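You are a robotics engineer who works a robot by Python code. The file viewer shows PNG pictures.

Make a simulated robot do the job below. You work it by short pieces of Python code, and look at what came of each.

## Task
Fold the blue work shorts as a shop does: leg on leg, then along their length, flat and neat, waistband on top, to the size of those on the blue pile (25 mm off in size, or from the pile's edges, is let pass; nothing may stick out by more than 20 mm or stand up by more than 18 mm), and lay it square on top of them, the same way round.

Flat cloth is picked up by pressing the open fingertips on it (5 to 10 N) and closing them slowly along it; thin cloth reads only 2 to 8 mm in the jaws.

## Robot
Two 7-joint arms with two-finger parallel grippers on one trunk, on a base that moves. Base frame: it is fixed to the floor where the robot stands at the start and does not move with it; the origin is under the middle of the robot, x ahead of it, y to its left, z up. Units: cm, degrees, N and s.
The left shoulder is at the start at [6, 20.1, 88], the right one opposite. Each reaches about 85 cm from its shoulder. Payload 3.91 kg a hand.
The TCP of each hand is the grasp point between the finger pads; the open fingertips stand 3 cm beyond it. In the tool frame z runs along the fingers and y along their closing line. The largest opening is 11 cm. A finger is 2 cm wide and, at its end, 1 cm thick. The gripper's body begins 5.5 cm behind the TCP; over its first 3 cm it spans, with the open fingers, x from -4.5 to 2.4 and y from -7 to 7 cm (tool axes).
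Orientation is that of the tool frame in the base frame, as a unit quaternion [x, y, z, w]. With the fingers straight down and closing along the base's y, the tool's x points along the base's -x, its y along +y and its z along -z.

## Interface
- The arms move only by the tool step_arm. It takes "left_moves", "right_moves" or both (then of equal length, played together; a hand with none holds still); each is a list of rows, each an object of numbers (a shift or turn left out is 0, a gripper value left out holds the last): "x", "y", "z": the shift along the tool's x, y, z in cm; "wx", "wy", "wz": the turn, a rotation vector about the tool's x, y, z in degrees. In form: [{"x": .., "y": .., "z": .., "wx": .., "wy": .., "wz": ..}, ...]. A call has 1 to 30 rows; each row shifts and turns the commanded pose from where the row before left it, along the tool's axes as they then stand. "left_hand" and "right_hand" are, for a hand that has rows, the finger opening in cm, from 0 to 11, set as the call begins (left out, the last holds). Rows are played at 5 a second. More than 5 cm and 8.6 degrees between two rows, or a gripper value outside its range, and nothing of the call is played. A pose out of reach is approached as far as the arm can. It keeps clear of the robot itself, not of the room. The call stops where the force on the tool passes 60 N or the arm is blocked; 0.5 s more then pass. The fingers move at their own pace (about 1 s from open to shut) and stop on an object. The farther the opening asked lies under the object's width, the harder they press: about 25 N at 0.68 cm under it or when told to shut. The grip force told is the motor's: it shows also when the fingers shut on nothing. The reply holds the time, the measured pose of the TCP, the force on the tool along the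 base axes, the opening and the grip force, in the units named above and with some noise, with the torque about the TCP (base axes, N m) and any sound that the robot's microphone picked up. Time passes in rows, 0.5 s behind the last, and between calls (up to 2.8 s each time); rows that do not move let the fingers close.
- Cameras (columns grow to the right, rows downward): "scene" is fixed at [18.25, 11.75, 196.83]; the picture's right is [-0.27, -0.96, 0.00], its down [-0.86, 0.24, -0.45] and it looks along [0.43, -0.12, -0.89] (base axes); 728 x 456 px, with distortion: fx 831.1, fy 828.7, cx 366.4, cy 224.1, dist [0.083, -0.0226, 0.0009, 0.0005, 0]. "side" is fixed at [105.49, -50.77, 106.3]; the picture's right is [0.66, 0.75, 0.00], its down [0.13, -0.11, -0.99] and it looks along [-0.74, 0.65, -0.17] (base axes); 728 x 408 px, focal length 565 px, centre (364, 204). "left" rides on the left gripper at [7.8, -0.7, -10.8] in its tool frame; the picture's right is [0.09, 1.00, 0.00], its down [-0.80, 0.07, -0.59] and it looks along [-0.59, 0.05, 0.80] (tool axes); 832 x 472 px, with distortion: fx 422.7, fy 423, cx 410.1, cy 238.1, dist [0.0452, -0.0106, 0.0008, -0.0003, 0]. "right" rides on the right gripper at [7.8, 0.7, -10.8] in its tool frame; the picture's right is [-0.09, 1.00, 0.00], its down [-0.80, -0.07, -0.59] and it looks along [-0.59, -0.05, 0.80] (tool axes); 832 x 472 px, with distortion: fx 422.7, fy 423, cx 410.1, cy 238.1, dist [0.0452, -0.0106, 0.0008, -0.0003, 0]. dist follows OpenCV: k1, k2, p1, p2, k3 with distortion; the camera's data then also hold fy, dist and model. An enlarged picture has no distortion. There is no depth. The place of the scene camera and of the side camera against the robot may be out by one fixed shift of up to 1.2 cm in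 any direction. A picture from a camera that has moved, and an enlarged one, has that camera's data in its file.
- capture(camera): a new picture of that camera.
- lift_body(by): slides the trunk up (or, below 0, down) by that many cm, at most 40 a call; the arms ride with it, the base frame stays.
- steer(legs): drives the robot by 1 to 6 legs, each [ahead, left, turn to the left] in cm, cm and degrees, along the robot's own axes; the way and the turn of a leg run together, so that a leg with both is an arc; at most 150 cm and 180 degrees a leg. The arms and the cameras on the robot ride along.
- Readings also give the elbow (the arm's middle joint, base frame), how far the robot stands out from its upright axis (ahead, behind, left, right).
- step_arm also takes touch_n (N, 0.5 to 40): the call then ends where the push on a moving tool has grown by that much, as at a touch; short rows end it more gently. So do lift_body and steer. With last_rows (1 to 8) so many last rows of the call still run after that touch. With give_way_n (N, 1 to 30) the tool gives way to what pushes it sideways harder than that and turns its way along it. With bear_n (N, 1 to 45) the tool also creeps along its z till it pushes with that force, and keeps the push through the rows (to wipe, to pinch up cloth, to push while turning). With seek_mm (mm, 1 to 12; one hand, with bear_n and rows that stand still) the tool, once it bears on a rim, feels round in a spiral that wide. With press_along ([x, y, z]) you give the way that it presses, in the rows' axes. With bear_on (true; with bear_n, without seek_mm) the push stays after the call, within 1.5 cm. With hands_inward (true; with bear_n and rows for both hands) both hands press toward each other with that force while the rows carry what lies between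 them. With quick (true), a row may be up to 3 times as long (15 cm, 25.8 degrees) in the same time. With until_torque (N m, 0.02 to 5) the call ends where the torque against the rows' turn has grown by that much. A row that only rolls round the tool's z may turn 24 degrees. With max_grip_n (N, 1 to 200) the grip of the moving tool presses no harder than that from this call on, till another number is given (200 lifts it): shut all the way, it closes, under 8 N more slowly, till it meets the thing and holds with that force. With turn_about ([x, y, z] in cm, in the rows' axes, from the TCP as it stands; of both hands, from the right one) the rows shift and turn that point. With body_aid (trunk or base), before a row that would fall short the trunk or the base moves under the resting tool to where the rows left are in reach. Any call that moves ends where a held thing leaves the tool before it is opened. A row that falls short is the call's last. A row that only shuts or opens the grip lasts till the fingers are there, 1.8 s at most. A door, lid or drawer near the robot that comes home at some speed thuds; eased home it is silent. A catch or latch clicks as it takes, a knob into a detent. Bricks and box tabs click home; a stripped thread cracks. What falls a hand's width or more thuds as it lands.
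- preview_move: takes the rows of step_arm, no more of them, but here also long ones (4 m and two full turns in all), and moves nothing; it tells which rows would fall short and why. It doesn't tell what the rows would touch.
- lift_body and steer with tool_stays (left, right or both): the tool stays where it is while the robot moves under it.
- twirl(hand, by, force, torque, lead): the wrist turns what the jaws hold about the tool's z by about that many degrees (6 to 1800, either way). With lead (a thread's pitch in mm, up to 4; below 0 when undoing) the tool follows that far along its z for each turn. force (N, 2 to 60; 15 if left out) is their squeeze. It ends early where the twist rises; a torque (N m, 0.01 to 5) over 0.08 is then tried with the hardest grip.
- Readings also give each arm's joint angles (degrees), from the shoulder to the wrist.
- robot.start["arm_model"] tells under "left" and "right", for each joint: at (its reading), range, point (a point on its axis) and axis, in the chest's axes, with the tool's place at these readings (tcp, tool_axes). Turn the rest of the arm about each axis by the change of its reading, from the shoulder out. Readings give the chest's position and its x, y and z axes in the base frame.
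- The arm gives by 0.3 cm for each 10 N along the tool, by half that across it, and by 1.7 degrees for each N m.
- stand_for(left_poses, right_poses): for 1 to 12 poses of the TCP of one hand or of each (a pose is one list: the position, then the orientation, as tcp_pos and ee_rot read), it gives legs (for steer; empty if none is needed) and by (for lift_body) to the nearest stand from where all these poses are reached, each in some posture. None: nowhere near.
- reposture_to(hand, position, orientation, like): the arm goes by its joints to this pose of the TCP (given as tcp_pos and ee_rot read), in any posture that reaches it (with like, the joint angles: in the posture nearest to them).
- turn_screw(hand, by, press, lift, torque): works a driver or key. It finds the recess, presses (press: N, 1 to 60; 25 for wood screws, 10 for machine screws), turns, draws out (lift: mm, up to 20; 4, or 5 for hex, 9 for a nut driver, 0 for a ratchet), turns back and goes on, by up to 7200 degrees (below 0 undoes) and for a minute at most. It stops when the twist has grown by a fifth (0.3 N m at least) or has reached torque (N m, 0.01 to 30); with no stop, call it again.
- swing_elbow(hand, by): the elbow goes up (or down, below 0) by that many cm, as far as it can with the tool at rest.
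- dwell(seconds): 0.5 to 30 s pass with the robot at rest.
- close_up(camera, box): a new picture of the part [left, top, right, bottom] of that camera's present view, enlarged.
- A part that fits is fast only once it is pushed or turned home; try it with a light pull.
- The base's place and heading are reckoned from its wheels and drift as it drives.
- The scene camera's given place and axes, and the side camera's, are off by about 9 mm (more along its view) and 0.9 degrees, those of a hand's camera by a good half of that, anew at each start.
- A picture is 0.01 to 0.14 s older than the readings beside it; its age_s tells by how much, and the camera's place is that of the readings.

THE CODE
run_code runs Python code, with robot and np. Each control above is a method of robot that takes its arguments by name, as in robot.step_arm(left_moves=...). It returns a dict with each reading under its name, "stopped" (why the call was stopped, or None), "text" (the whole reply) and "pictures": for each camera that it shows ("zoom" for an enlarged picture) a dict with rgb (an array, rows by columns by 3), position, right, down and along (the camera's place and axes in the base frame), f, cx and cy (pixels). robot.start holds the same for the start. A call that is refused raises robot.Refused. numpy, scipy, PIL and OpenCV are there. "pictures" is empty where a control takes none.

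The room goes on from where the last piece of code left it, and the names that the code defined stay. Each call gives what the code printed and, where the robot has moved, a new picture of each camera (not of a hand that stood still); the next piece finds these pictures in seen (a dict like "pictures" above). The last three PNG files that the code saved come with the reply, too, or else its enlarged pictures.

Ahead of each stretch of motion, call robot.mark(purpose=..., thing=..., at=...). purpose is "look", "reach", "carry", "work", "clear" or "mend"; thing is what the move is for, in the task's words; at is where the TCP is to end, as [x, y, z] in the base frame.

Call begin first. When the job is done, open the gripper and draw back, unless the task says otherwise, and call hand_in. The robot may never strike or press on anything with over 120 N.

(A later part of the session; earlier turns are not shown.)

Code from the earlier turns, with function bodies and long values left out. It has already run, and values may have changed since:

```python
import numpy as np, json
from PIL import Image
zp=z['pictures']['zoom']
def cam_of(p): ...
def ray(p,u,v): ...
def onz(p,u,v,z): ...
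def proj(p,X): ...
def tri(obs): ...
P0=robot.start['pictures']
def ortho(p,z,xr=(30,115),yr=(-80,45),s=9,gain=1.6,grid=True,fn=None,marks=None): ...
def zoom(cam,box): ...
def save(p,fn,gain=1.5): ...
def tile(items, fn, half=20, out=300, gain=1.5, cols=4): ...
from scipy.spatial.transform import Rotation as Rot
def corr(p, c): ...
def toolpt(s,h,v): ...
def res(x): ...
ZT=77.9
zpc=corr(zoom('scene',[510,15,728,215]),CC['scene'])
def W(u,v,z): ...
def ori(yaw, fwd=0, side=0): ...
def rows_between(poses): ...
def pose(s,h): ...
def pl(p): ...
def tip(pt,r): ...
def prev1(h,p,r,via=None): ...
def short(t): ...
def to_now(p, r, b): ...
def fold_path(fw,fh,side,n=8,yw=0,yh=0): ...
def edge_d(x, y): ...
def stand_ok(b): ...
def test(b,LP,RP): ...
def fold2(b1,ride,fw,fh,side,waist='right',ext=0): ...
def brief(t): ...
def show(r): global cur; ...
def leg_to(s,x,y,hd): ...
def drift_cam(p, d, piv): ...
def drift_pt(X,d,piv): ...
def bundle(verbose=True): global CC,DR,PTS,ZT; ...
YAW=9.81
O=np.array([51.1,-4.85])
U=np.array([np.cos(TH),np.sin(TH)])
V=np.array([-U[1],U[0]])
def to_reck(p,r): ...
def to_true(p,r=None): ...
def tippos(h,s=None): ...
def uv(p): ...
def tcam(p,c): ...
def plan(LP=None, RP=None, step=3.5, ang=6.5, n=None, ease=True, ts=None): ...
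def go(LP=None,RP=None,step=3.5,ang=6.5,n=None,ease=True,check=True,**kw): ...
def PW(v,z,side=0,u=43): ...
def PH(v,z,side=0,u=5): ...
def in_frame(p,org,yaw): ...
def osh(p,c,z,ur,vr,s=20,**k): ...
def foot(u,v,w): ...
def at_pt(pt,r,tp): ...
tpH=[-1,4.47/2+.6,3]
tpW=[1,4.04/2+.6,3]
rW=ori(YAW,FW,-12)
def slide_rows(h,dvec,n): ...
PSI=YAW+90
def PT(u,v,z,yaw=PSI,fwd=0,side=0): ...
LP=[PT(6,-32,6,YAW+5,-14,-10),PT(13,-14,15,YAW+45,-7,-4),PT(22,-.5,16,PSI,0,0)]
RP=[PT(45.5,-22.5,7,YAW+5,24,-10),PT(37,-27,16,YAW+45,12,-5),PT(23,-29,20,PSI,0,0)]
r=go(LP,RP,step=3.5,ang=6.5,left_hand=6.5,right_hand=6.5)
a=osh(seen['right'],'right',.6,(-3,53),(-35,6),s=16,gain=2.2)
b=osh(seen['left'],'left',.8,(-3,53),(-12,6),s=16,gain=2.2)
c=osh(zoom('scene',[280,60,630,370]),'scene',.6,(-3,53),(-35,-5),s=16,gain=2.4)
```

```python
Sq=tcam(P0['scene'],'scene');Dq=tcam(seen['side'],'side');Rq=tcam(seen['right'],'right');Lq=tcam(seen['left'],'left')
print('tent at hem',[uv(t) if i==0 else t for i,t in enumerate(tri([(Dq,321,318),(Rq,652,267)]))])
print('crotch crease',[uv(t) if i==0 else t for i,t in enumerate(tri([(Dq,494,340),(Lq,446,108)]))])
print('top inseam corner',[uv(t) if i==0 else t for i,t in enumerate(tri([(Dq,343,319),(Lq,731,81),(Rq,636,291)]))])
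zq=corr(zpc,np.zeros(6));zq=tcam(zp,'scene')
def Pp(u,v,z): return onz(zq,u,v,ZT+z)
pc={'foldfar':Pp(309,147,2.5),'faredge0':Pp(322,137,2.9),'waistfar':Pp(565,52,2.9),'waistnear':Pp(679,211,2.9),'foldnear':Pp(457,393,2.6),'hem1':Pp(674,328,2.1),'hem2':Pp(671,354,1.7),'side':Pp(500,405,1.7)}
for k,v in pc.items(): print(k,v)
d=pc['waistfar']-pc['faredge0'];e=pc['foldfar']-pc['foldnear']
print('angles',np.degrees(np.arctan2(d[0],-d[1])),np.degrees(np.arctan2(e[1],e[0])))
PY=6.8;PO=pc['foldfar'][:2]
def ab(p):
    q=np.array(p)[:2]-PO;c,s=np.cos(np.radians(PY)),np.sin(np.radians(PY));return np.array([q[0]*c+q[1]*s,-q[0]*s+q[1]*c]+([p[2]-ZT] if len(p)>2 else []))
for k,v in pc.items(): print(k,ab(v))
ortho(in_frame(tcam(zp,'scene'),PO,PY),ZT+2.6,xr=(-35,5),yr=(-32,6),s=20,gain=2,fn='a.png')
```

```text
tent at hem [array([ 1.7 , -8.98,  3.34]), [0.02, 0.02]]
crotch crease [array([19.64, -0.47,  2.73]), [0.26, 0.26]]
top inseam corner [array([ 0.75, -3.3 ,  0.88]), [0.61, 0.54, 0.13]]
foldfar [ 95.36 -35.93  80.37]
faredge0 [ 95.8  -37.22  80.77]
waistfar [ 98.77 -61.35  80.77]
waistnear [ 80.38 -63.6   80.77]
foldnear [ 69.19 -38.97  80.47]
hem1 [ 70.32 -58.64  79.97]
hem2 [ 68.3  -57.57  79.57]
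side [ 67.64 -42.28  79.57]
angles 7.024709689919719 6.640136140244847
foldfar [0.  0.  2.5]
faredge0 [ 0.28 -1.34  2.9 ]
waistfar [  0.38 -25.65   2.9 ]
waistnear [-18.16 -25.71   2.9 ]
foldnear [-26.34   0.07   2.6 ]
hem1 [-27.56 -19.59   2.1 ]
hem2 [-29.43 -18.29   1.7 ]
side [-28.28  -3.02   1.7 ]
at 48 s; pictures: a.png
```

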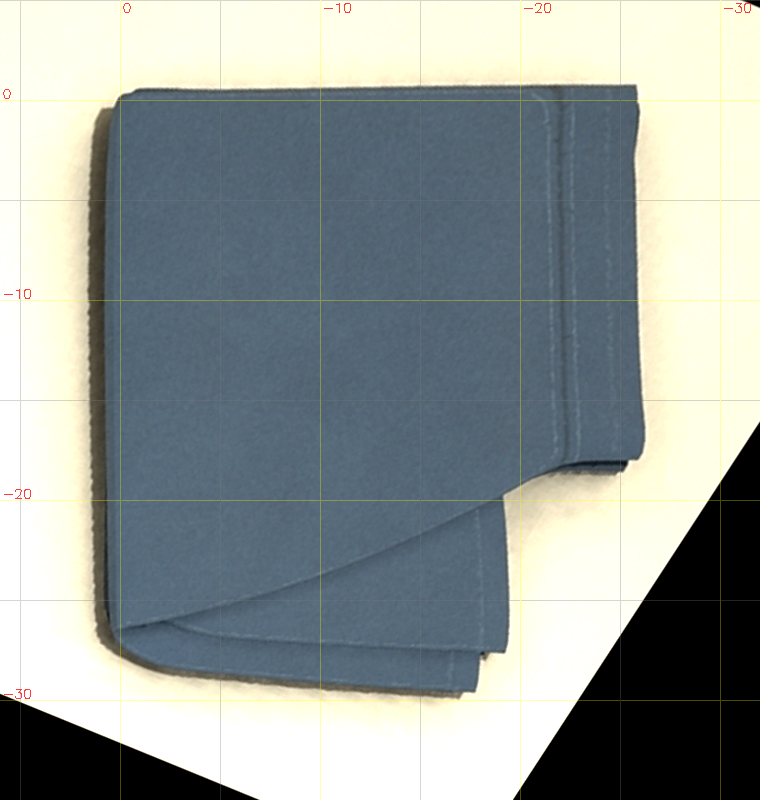

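```python
UF=22.4
def AB(a,b,h):
    c,s=np.cos(np.radians(PY)),np.sin(np.radians(PY));return np.array([PO[0]+a*c-b*s,PO[1]+a*s+b*c,ZT+h])
def PP(a,b,h,fwd=0,side=0,dy=0): return tip(AB(a,b,h),ori(PY+dy,fwd,side))
def stand_now(): 
    c=cur['chest position'];ax=cur['chest axes'];return (c[0]-.15,c[1],np.degrees(np.arctan2(ax[0][1],ax[0][0])))
def as_now(P,b):
    n=stand_now();Rz=Rot.from_euler('z',n[2]-b[2],degrees=True)
    return (Rz.apply(P[0]-[b[0],b[1],b[3] if len(b)>3 else 0])+[n[0],n[1],0],Rz*P[1])
def lay(fl,fr,smax,aL=-.3,aR=-25):
    pts=[(-28.8,31,.55),(-24.5,22.5,.65),(-12,13.3,.85),(-1.8,5,1),(4,6,1),(8,12,.8)]
    return [PP(aL,b,h,fl,-smax*k) for b,h,k in pts],[PP(aR,b,h,fr*(1 if h>20 else 0),-smax*k) for b,h,k in pts]
def pv(LP,RP):
    return brief(short(robot.preview_move(left_moves=rows_between([pose(cur,'left')]+LP),right_moves=rows_between([pose(cur,'right')]+RP))['text']))
n0=stand_now();print(n0)
Lp=[PT(UF,-.9,.7),PT(UF,-.9,30)];Rp=[PT(UF,-25.6,.7,PSI+8,20),PT(UF,-25.6,30,PSI+4,10)]
print('pinch here',pv(Lp,Rp))
for b in [(28.5,-27,-15),(28.5,-27,-25),(28.5,-27,-35),(31,-31,-20),(26,-24,-35)]:
    for fl,smax in ((10,45),(15,55)):
        LL,RR=lay(fl,10,smax)
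        print(b,fl,smax,pv(Lp+[as_now(q,b) for q in LL],Rp+[as_now(q,b) for q in RR]))
```

```text
(28.39, -27.15, np.float64(23.334763374524364))
pinch here every row is in reach
(28.5, -27, -15) 10 45 left hand : row 3, 4 (row 3: joint 4 at its end ; short by 12.1 cm and 21.0 degrees)
(28.5, -27, -15) 15 55 left hand : row 3, 4 (row 3: joint 4 at its end ; short by 8.6 cm and 15.0 degrees)
(28.5, -27, -25) 10 45 left hand : row 3, 4 (row 3: joint 4 at its end ; short by 7.2 cm and 12.0 degrees)
(28.5, -27, -25) 15 55 left hand : row 3 (row 3: joint 4 at its end ; short by 3.2 cm and 5.0 degrees)
(28.5, -27, -35) 10 45 left hand : row 3 (row 3: joint 4 at its end ; short by 2.2 cm and 3.0 degrees)
(28.5, -27, -35) 15 55 every row is in reach
(31, -31, -20) 10 45 left hand : row 3 (row 3: joint 4 at its end ; short by 3.5 cm and 7.0 degrees)
(31, -31, -20) 15 55 every row is in reach
(26, -24, -35) 10 45 left hand : row 3, 4 (row 3: joint 4 at its end ; short by 7.7 cm and 10.0 degrees)
(26, -24, -35) 15 55 left hand : row 3 (row 3: joint 4 at its end ; short by 3.7 cm and 5.0 degrees)
at 48 s; pictures: scene, side
```

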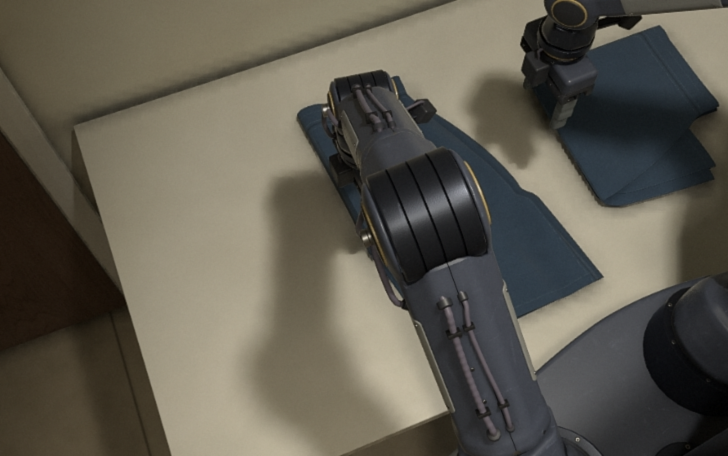

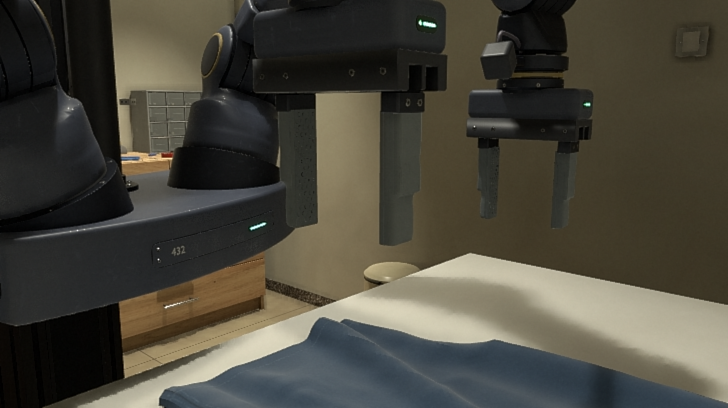

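```python
YR=PSI+9;FR=20
def PRc(u,v,z,yaw=None): return at_pt(W(u,v,ZT+z),ori(yaw or YR,FR),[1,0,3])   # by the low outer edge of the fingertips
r=go([PT(UF,-.9,5)],[PRc(UF,-26.7,4)],step=3,left_hand=6,right_hand=5.6)
def footp(h,x0=-1,x1=1):
    g=cur[h+'_finger_gap']
    return [np.array([uv(toolpt(cur,h,[x,s*y,3]))[:2] for x,y in((x0,g/2),(x1,g/2),(x1,g/2+1),(x0,g/2+1))]) for s in(1,-1)]
a=osh(seen['left'],'left',1.2,(12,33),(-9,6),s=36,gain=2.2,marks=footp('left'))
b=osh(seen['right'],'right',.45,(12,33),(-33,-18),s=36,gain=2.6,marks=footp('right'))
Image.fromarray(np.hstack([a,b])).save('a.png')
```

```text
t 50.3 stopped None base [27.95, -26.64, 23.5] chest [28.57, -27.15, 110.89]
  left tcp [73.28, -1.97, 85.84] tip [73.27 -1.97 82.84] F [0.0, -0.1, 0.1] gap 5.97 0.0 j [-24.5, 61.4, -13.9, 85.8, -10.9, 40.1, 102.5]
  right tcp [77.82, -27.44, 85.04] tip [ 77.49 -26.47  82.22] F [0.5, 0.1, -0.3] gap 5.62 0.0 j [30.3, 48.9, 23.9, 104.8, -34.7, 32.1, -70.0]
   ["left joints allow a turn about the tool's z of: [310.0, -120.0]", "right joints allow a turn about the tool's z of: [320.0, -120.0]"]
at 50 s; pictures: scene, right, left, side, a.png
```

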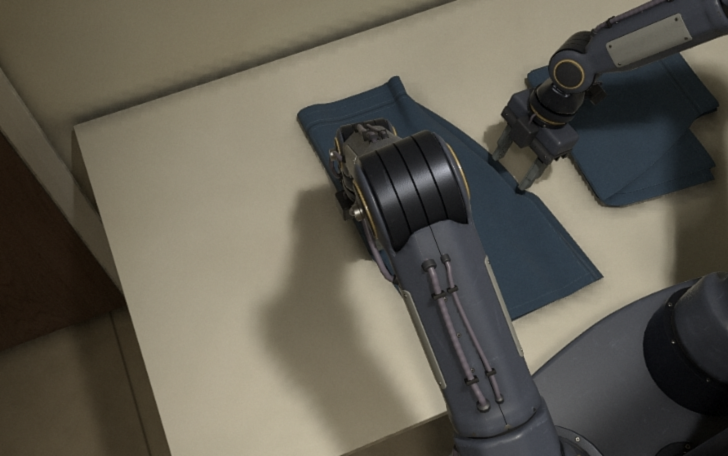

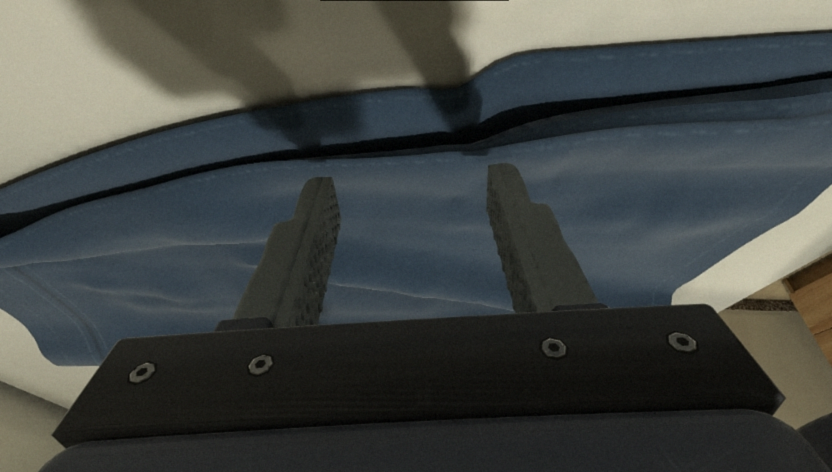

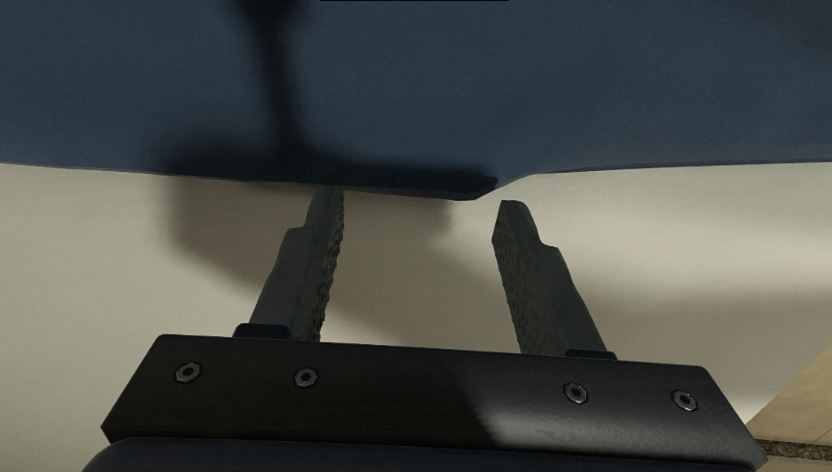

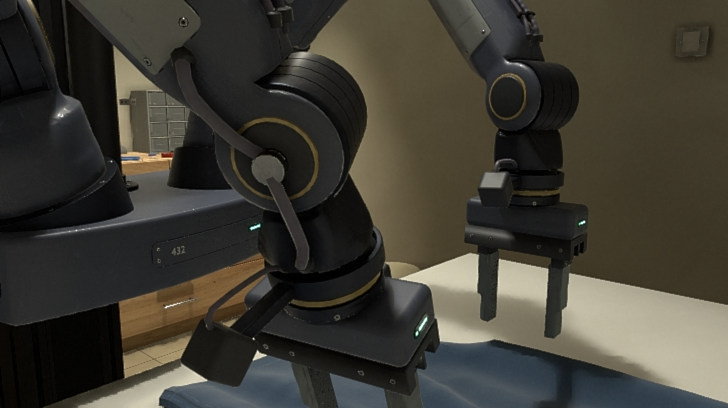

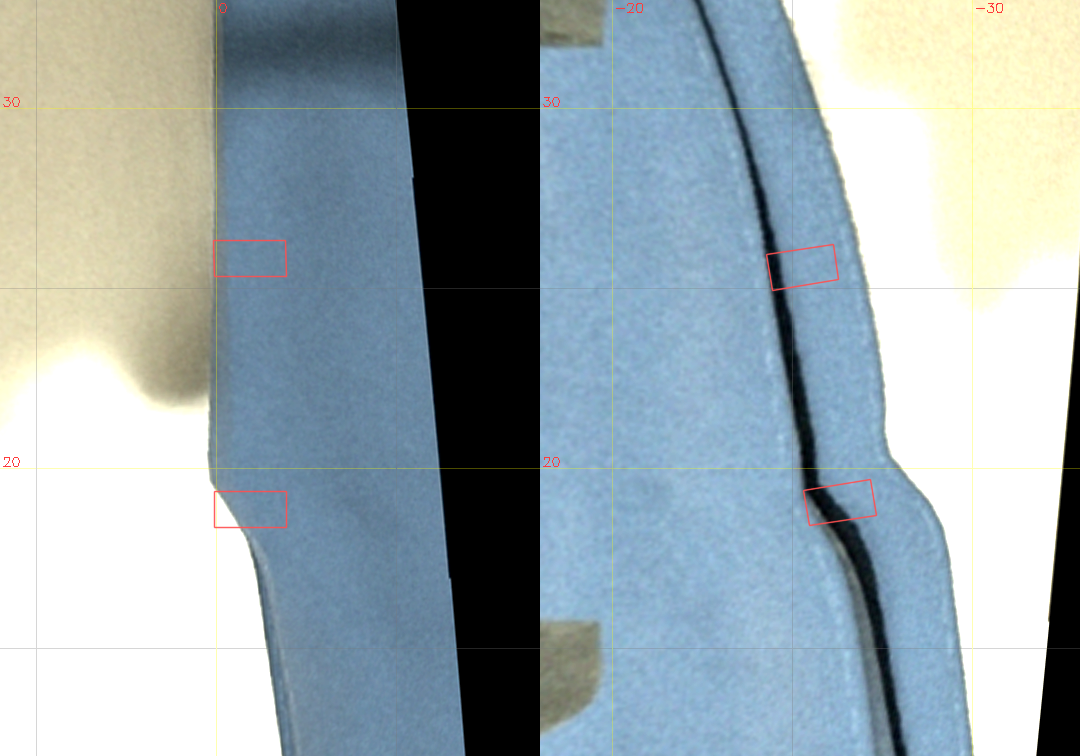

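```python
r=go([PT(UF+.1,-1.1,1.0)],[PRc(UF,-26.45,.7)],step=1.2)
r=robot.step_arm(left_moves=[dict(z=0)]*6,right_moves=[dict(z=0)]*6,bear_n=7);show(r)
print(uv(tippos('left')),uv(toolpt(cur,'right',[1,0,3])))
```

```text
t 51.6 stopped None base [27.95, -26.64, 23.5] chest [28.58, -27.15, 110.82]
  left tcp [73.46, -2.02, 81.91] tip [73.47 -2.02 78.91] F [0.3, 0.3, 0.8] gap 5.97 0.0 j [-22.2, 66.2, -12.7, 84.4, -12.8, 36.0, 103.4]
  right tcp [77.72, -27.14, 81.77] tip [ 77.38 -26.18  78.95] F [0.7, -0.1, 0.2] gap 5.62 0.1 j [29.3, 53.4, 21.1, 103.4, -36.8, 28.6, -69.4]
   ["left joints allow a turn about the tool's z of: [310.0, -110.0]", "right joints allow a turn about the tool's z of: [320.0, -120.0]"]
t 53.0 stopped None base [27.95, -26.64, 23.5] chest [28.5, -27.18, 110.83]
  left tcp [73.48, -2.04, 81.57] tip [73.49 -2.04 78.57] F [-1.0, 0.3, 6.7] gap 5.96 0.1 j [-22.2, 66.8, -12.8, 84.1, -12.7, 35.7, 103.4]
  right tcp [77.69, -27.0, 81.35] tip [ 77.35 -26.03  78.53] F [0.2, -1.5, 8.3] gap 5.62 0.0 j [29.4, 54.2, 21.0, 103.1, -37.0, 28.0, -69.6]
   ["left joints allow a turn about the tool's z of: [310.0, -110.0]", "right joints allow a turn about the tool's z of: [320.0, -120.0]"]
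[22.54 -1.05  0.7 ] [ 22.41 -26.27   0.32]
at 53 s; pictures: scene, right, left, side
```

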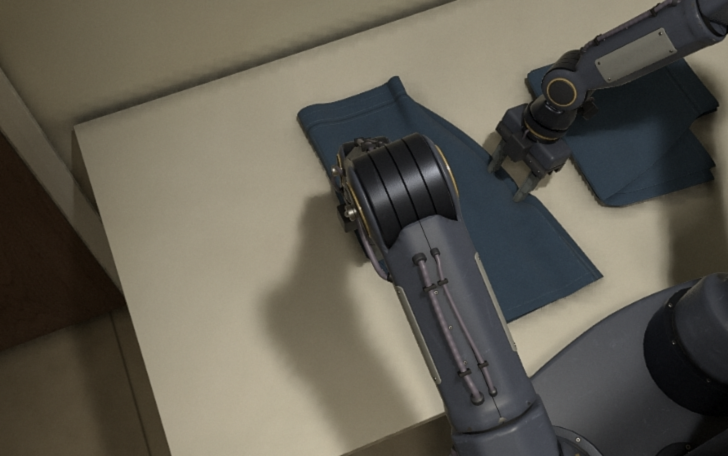

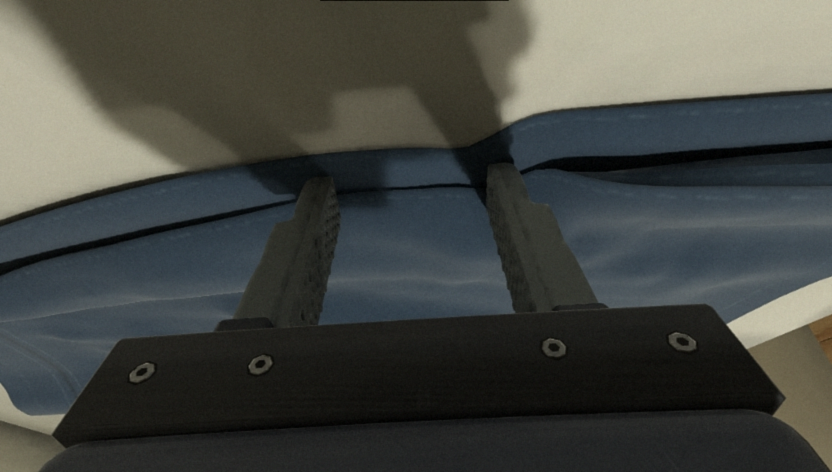

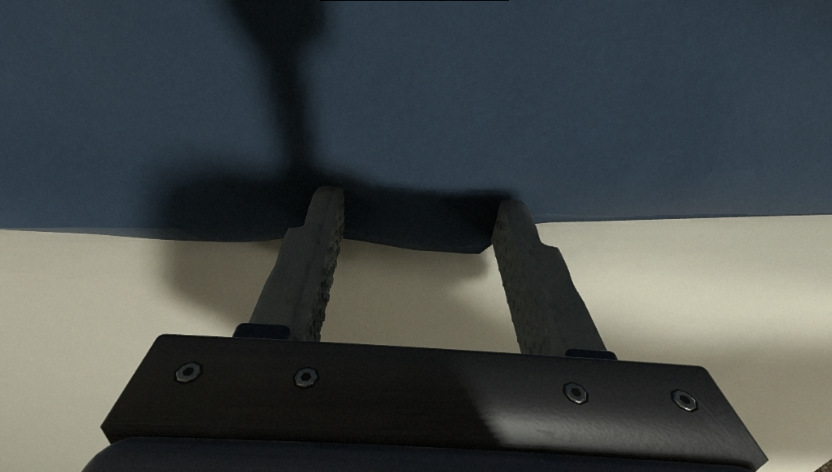

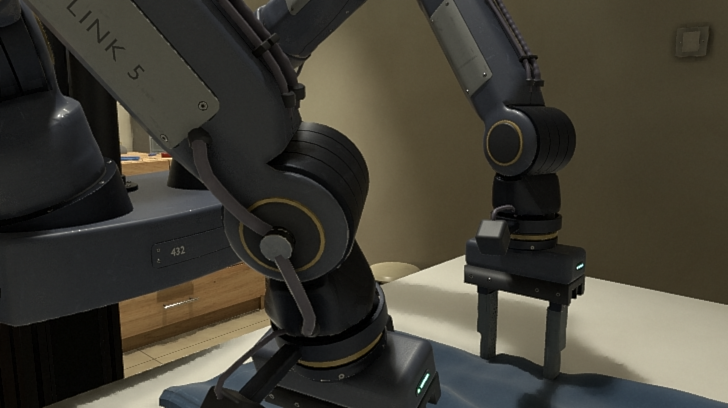

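```python
robot.mark(purpose='work',thing='blue work shorts: pinch and lift the middle line to fold them along their length',at=[float(t) for t in PT(UF,-1,31)[0]])
r=robot.step_arm(left_moves=[dict(z=0)]*3,right_moves=[dict(z=0)]*3,left_hand=0,right_hand=0,bear_n=7,max_grip_n=30);show(r)
save(zoom('right',[280,90,560,290]),'a.png',3)
save(zoom('left',[280,110,560,310]),'b.png',3)
save(zoom('side',[300,280,728,408]),'c.png',2.2)
```

```text
t 58.6 stopped None base [27.95, -26.64, 23.5] chest [28.52, -27.17, 110.82]
  left tcp [73.61, -2.09, 81.69] tip [73.64 -2.1  78.69] F [1.8, -0.7, 6.8] gap 0.76 9.9 j [-22.2, 66.7, -12.8, 84.0, -12.5, 35.7, 103.3]
  right tcp [77.63, -26.84, 81.4] tip [ 77.3  -25.86  78.58] F [0.4, 1.2, 7.6] gap 0.7 21.6 j [29.2, 54.1, 20.9, 103.2, -36.9, 27.7, -69.3]
   ["left joints allow a turn about the tool's z of: [310.0, -110.0]", "right joints allow a turn about the tool's z of: [320.0, -120.0]"]
at 59 s; pictures: scene, right, left, side, a.png, b.png, c.png
```

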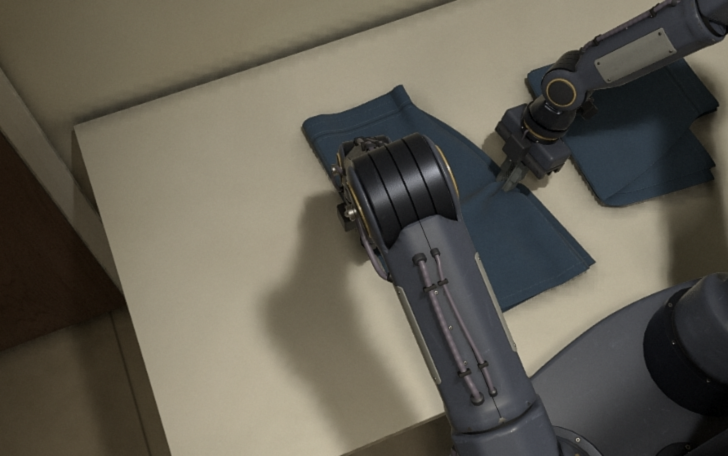

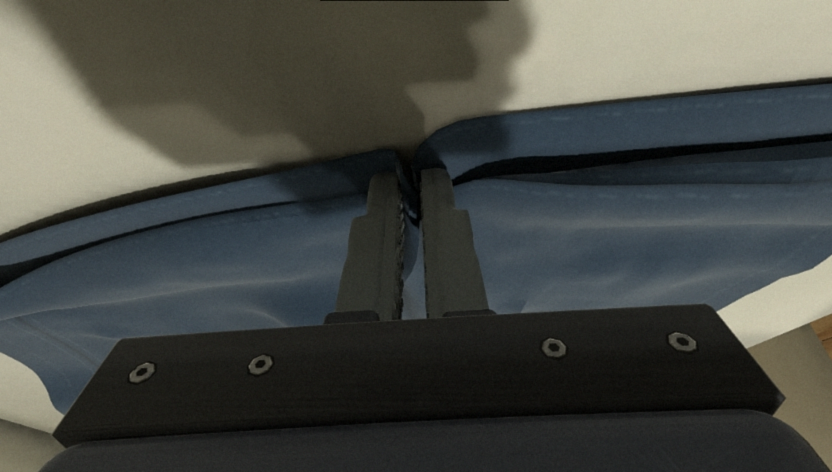

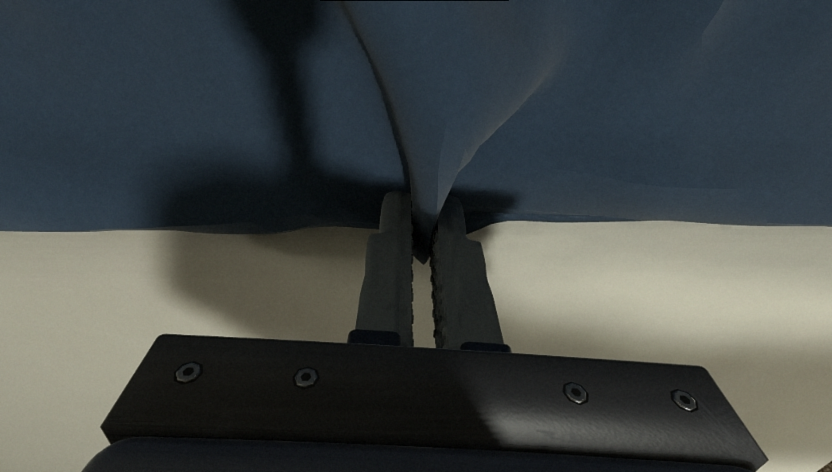

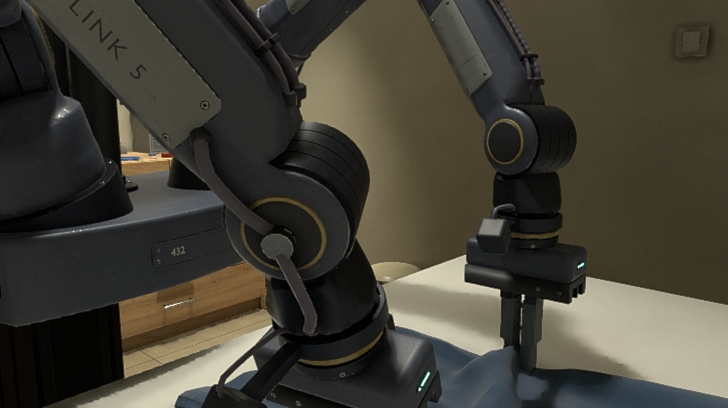

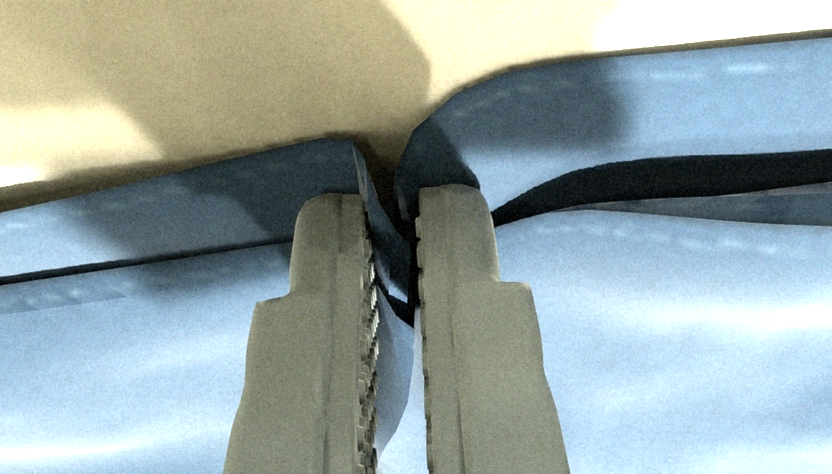

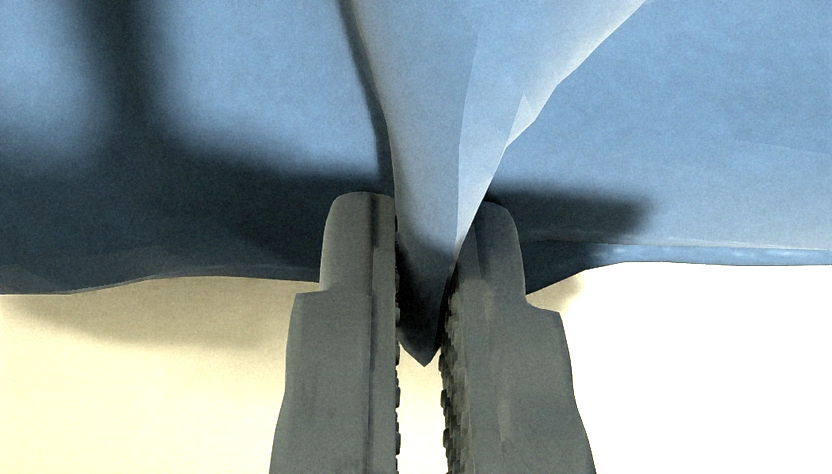

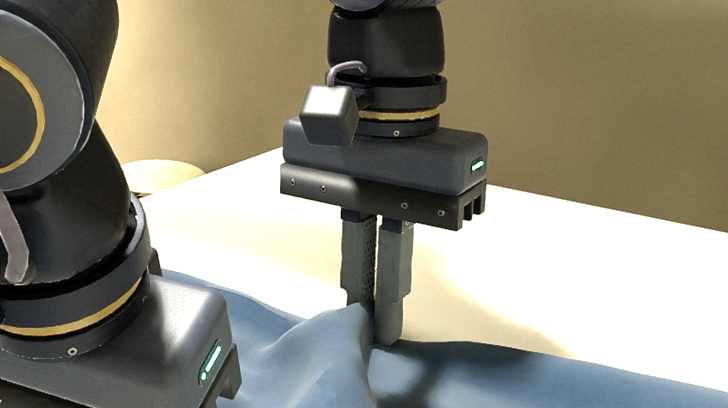

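```python
r=robot.step_arm(left_moves=[dict(z=0)]*2,left_hand=0,max_grip_n=200);show(r)
tl=uv(tippos('left'));trr=uv(toolpt(cur,'right',[1,0,3]));print(tl,trr)
r=go([PT(tl[0],tl[1]+.1,7)],[at_pt(W(trr[0],trr[1]-.1,ZT+6.6),ori(YR-3,FR-3),[1,0,3])],step=1.0)
save(zoom('right',[230,60,610,330]),'a.png',3)
save(zoom('left',[230,60,610,330]),'b.png',3)
```

```text
t 59.1 stopped None base [27.95, -26.64, 23.5] chest [28.52, -27.17, 110.82]
  left tcp [73.6, -2.09, 81.69] tip [73.63 -2.1  78.69] F [1.9, -0.7, 6.5] gap 0.76 9.8 j [-22.3, 66.7, -12.8, 84.0, -12.5, 35.6, 103.3]
  right tcp [77.63, -26.84, 81.4] tip [ 77.3  -25.86  78.58] F [0.4, 1.1, 7.2] gap 0.7 21.6 j [29.2, 54.1, 20.9, 103.2, -36.9, 27.7, -69.3]
   ["left joints allow a turn about the tool's z of: [310.0, -110.0]"]
[22.67 -1.12  0.82] [ 22.39 -26.09   0.37]
t 61.2 stopped None base [27.95, -26.64, 23.5] chest [28.58, -27.15, 110.82]
  left tcp [73.49, -2.04, 87.58] tip [73.47 -2.04 84.58] F [0.5, -1.7, -0.6] gap 0.6 5.8 j [-24.7, 59.3, -13.1, 85.5, -11.7, 42.7, 102.7]
  right tcp [77.58, -26.83, 87.24] tip [ 77.34 -25.98  84.37] F [0.2, 1.8, -1.3] gap 0.6 19.0 j [25.1, 44.7, 21.3, 106.7, -34.2, 32.4, -63.5]
   ["left joints allow a turn about the tool's z of: [310.0, -110.0]", "right joints allow a turn about the tool's z of: [310.0, -130.0]"]
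at 61 s; pictures: scene, right, left, side, a.png, b.png
```

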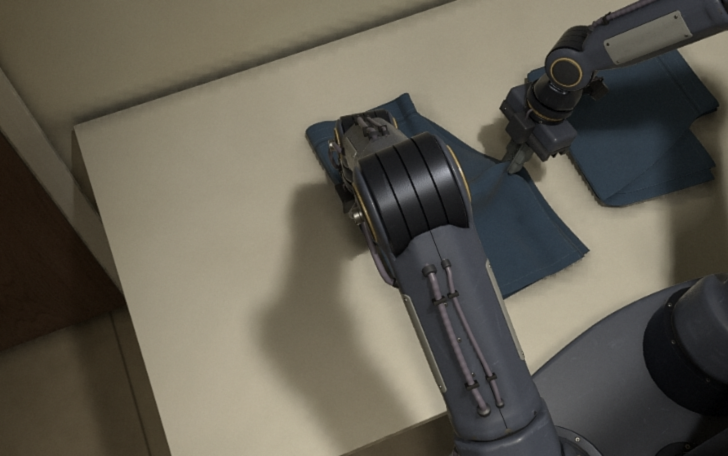

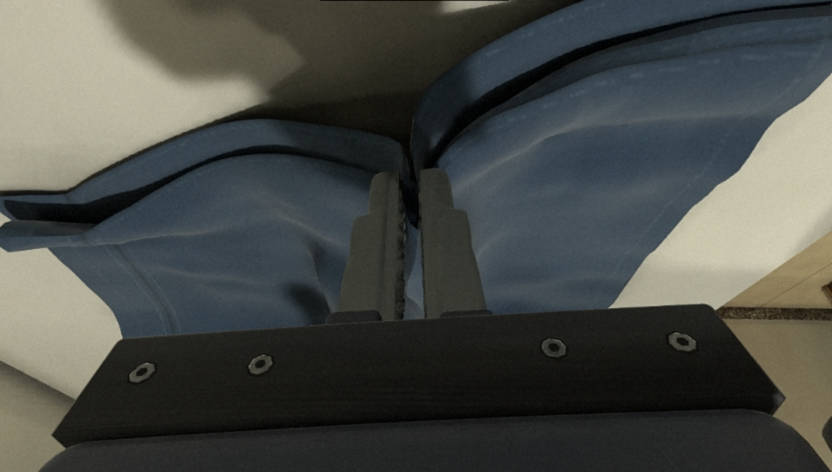

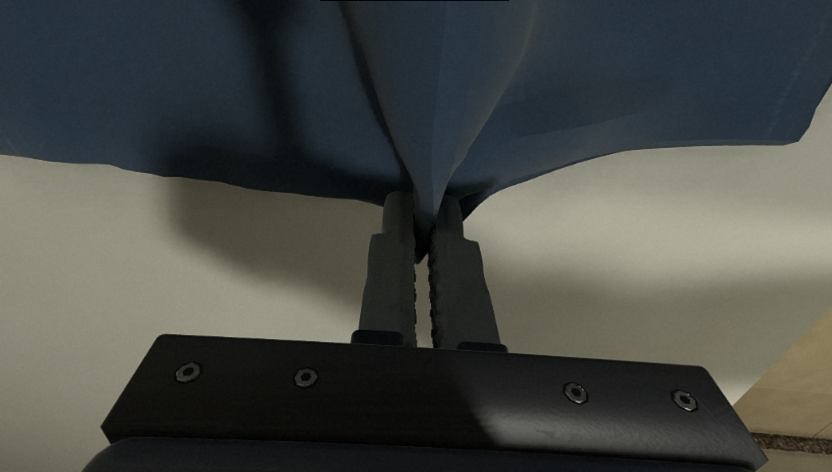

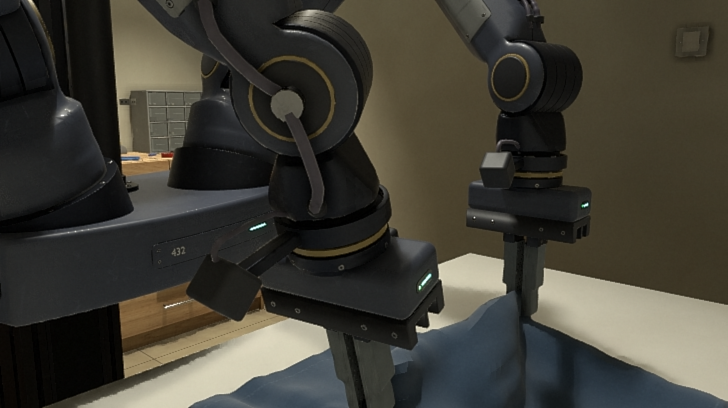

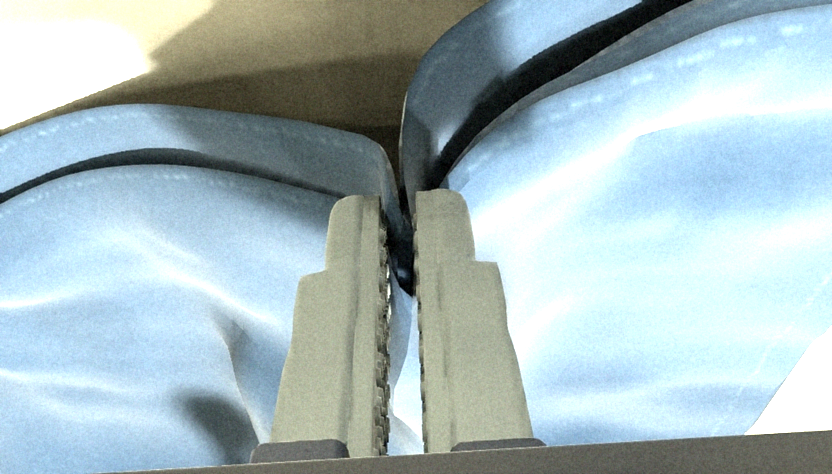

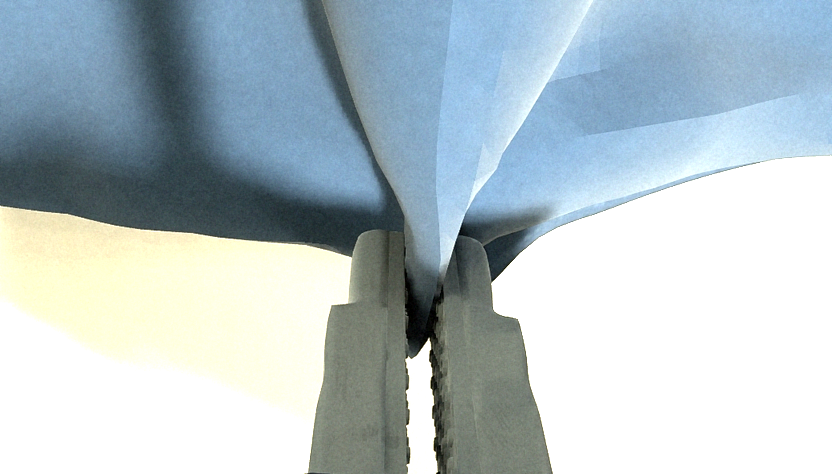

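```python
r=robot.step_arm(left_moves=[dict(z=0)]*4,left_hand=0,max_grip_n=20);show(r)
```

```text
t 62.1 stopped None base [27.95, -26.64, 23.5] chest [28.58, -27.15, 110.82]
  left tcp [73.55, -1.97, 87.58] tip [73.53 -1.98 84.58] F [0.7, -1.9, -0.6] gap 0.49 22.6 j [-24.5, 59.4, -13.0, 85.3, -11.6, 42.9, 102.6]
  right tcp [77.58, -26.78, 87.26] tip [ 77.34 -25.93  84.39] F [0.2, 1.9, -0.9] gap 0.6 19.0 j [25.0, 44.7, 21.3, 106.7, -34.2, 32.4, -63.5]
   ["left joints allow a turn about the tool's z of: [310.0, -110.0]"]
at 62 s; pictures: scene, side
```

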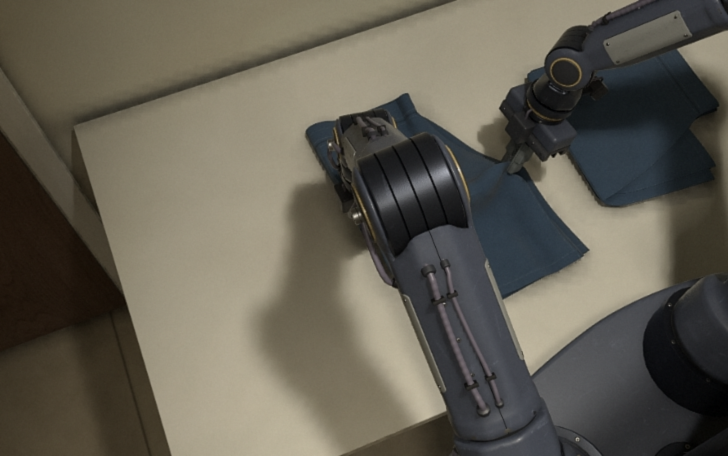

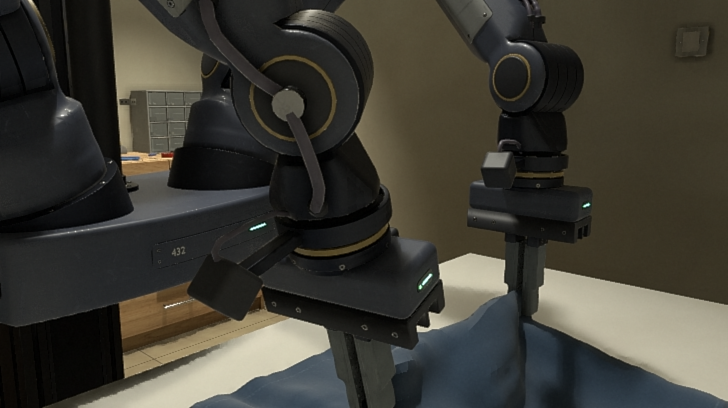

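```python
GL,GR=[0,0,2],[.2,0,2]
gl,gr=toolpt(cur,'left',GL),toolpt(cur,'right',GR);DG=np.linalg.norm(gl-gr);print(uv(gl),uv(gr),DG)
ul,ur=uv(gl),uv(gr)
def lift_pose(z,k):
    return (at_pt(W(ul[0],ul[1],ZT+z),ori(PSI,5*k),GL),at_pt(W(ur[0],ur[1]+.1,ZT+z-.2),ori(PSI+6-3*k,17-7*k),GR))
w=[lift_pose(19,.5),lift_pose(32,1)]
r=go([q[0] for q in w],[q[1] for q in w],step=1.8)
```

```text
[22.6  -0.99  7.71] [ 22.31 -25.72   7.42] 24.73876552862146
t 68.0 stopped None base [27.95, -26.64, 23.5] chest [28.55, -27.16, 110.89]
  left tcp [73.57, -2.3, 111.84] tip [ 73.53  -2.04 108.85] F [0.5, -1.6, -1.3] gap 0.49 22.5 j [-36.1, 40.2, -14.8, 72.6, -14.0, 77.8, 104.5]
  right tcp [77.48, -26.35, 111.69] tip [ 77.35 -25.85 108.74] F [-0.2, 1.9, -1.4] gap 0.6 18.5 j [15.7, 19.4, 30.1, 94.7, -21.3, 70.2, -59.2]
   ["left joints allow a turn about the tool's z of: [300.0, -110.0]", "right joints allow a turn about the tool's z of: [240.0, -150.0]"]
at 68 s; pictures: scene, right, left, side
```

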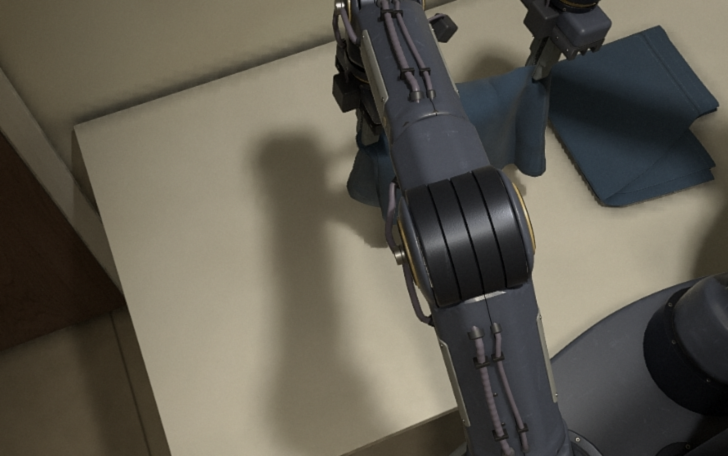

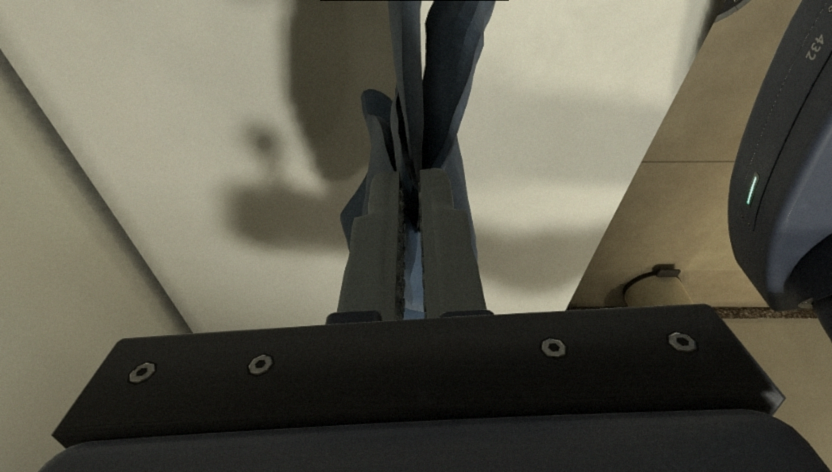

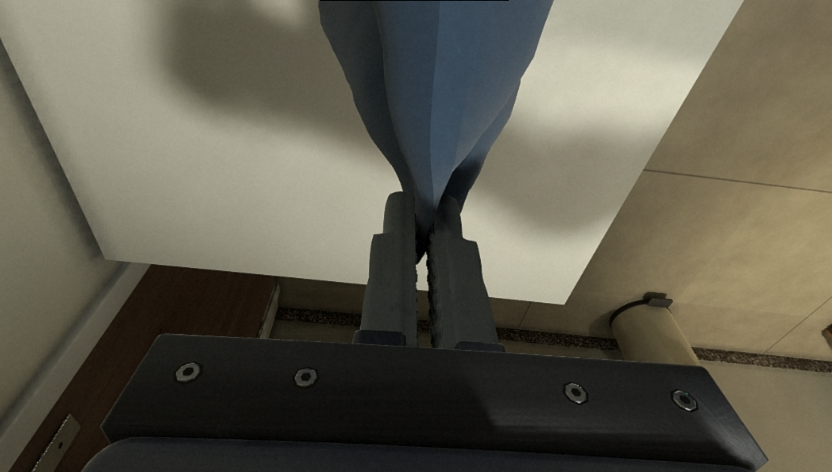

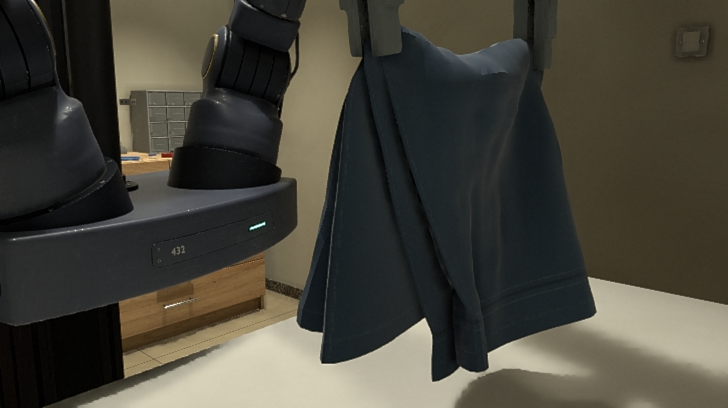

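```python
Dq=tcam(seen['side'],'side');Sq=tcam(seen['scene'],'scene');Rq=tcam(seen['right'],'right');Lq=tcam(seen['left'],'left')
def onu(p,px,py,u):
    o,d=ray(p,px,py);t=(u-(o[:2]-O)@U)/(d[:2]@U);return uv(o+t*d)
for n,px,py,u in [('waist low leg',433,381,23),('waist top leg',487,370,24),('waist centre',596,313,24),('hem low leg',322,362,21.5),('hem top leg',299,326,19.5),('sag',465,56,23)]:
    print(n,onu(Dq,px,py,u),onu(Dq,px,py,u+1.5))
print('waist low',[uv(t) if i==0 else t for i,t in enumerate(tri([(Dq,433,381),(Rq,398,92)]))])
print('waist top',[uv(t) if i==0 else t for i,t in enumerate(tri([(Dq,480,371),(Rq,372,90)]))])
save(zoom('side',[280,0,620,400]),'a.png',2.6)
save(zoom('scene',[330,30,600,230]),'b.png',2.6)
def PG(a,b,h,G,fwd=0,side=0,dy=0): return at_pt(AB(a,b,h),ori(PY+dy,fwd,side),G)
def lay2(fl,fr,smax,aL=-.3):
    pts=[(-28.8,32,.55),(-24.5,23.5,.65),(-12,14.3,.85),(-1,5.5,1),(5,6,1),(9,12,.8)]
    return [PG(aL,b,h,GL,fl,-smax*k) for b,h,k in pts],[PG(aL-24.7,b,h,GR,fr*(1 if h>20 else .5),-smax*k) for b,h,k in pts]
for b in [(31.5,-30,-30),(31.5,-30,-22),(33,-31,-25),(30,-30,-30),(31,-32,-38)]:
    for fl,smax in ((12,55),(18,60)):
        LL,RR=lay2(fl,10,smax)
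        print(b,fl,smax,pv([as_now(q,b) for q in LL],[as_now(q,b) for q in RR]))
```

```text
waist low leg [ 23.   -18.54   6.37] [ 24.5  -20.96   7.83]
waist top leg [ 24.   -11.29   4.82] [ 25.5  -14.34   6.47]
waist centre [24.   19.41  0.97] [25.5  14.15  2.9 ]
hem low leg [ 21.5  -29.5   11.58] [ 23.   -31.07  12.62]
hem top leg [ 19.5  -29.54  13.5 ] [ 21.   -30.98  14.34]
sag [ 23.   -15.1   31.36] [ 24.5  -17.76  31.12]
waist low [array([ 22.62, -16.74,   5.77]), [0.68, 0.68]]
waist top [array([ 25.73, -16.93,   7.3 ]), [0.45, 0.45]]
(31.5, -30, -30) 12 55 right hand : row 6 (row 6: the arm would meet the robot's body; short by 5.0 cm and 8.0 degrees)
(31.5, -30, -30) 18 60 right hand : row 6 (row 6: the arm would meet the robot's body; short by 6.4 cm and 11.0 degrees)
(31.5, -30, -22) 12 55 every row is in reach
(31.5, -30, -22) 18 60 every row is in reach
(33, -31, -25) 12 55 right hand : row 6 (row 6: the arm would meet the robot's body; short by 5.5 cm and 9.0 degrees)
(33, -31, -25) 18 60 right hand : row 6 (row 6: the arm would meet the robot's body; short by 6.8 cm and 11.0 degrees)
(30, -30, -30) 12 55 every row is in reach
(30, -30, -30) 18 60 every row is in reach
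(31, -32, -38) 12 55 right hand : row 5, 6 (row 5: the arm would meet the robot's body; short by 4.5 cm and 0.0 degrees)
(31, -32, -38) 18 60 right hand : row 5, 6 (row 5: the arm would meet the robot's body; short by 5.0 cm and 0.0 degrees)
at 72 s; pictures: scene, side, a.png, b.png
```

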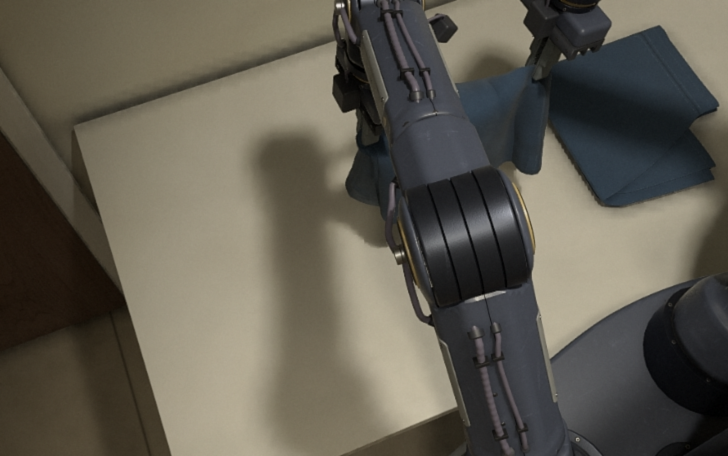

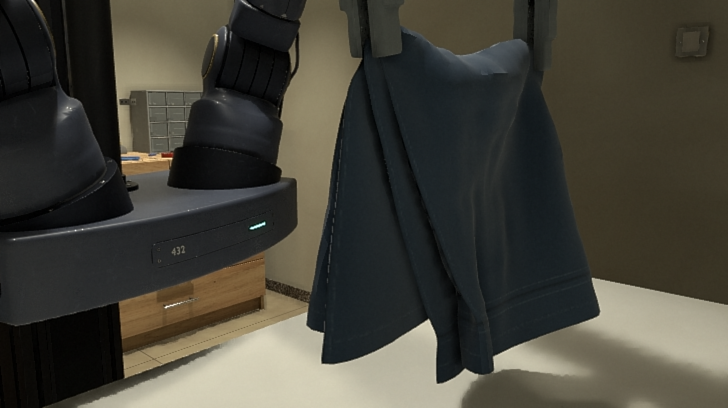

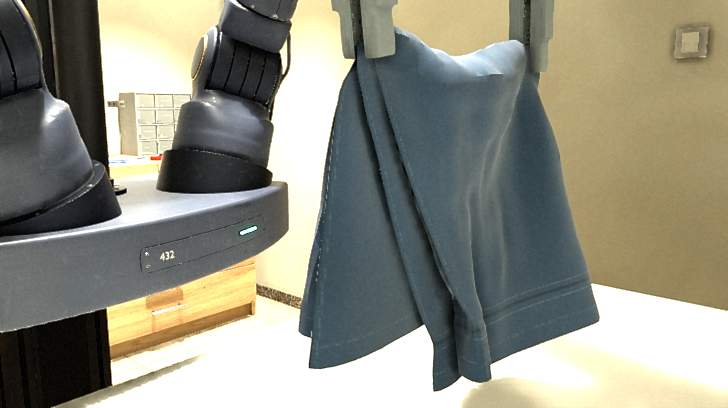

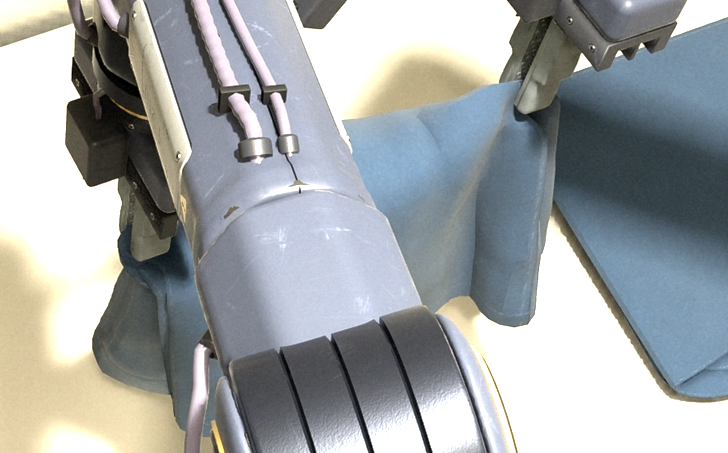

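```python
print('waist centre',[uv(t) if i==0 else t for i,t in enumerate(tri([(Dq,599,315),(Sq,346,188)]))])
robot.mark(purpose='carry',thing='folded blue work shorts onto the blue pile',at=[float(t) for t in PG(-.3,-1,5.5,GL,15,-55)[0]])
n0=stand_now();x0,y0,h0=cur['robot x, y, heading']
leg=leg_to({'robot x, y, heading':n0},30.5,-30,-25);print(n0,leg)
r=robot.steer(legs=[leg],touch_n=15);show(r);print(stand_now())
```

```text
waist centre [array([29.27,  0.34,  7.58]), [0.48, 0.48]]
(28.400000000000002, -27.16, np.float64(23.334763374524364)) [2.21, -2.89, -48.33]
t 79.0 stopped None base [30.36, -30.08, -25.6] chest [30.66, -30.28, 110.89]
  left tcp [79.04, -47.83, 111.86] tip [ 79.2  -47.63 108.87] F [-0.5, -0.9, -1.2] gap 0.49 22.2 j [-36.1, 40.2, -14.8, 72.4, -14.0, 77.9, 104.6]
  right tcp [63.48, -66.64, 111.67] tip [ 63.77 -66.21 108.71] F [1.0, 0.9, -1.3] gap 0.58 18.7 j [15.7, 19.4, 30.1, 94.7, -21.3, 70.3, -59.3]
(30.51, -30.28, np.float64(-25.511872613474623))
at 79 s; pictures: scene, right, left, side
```

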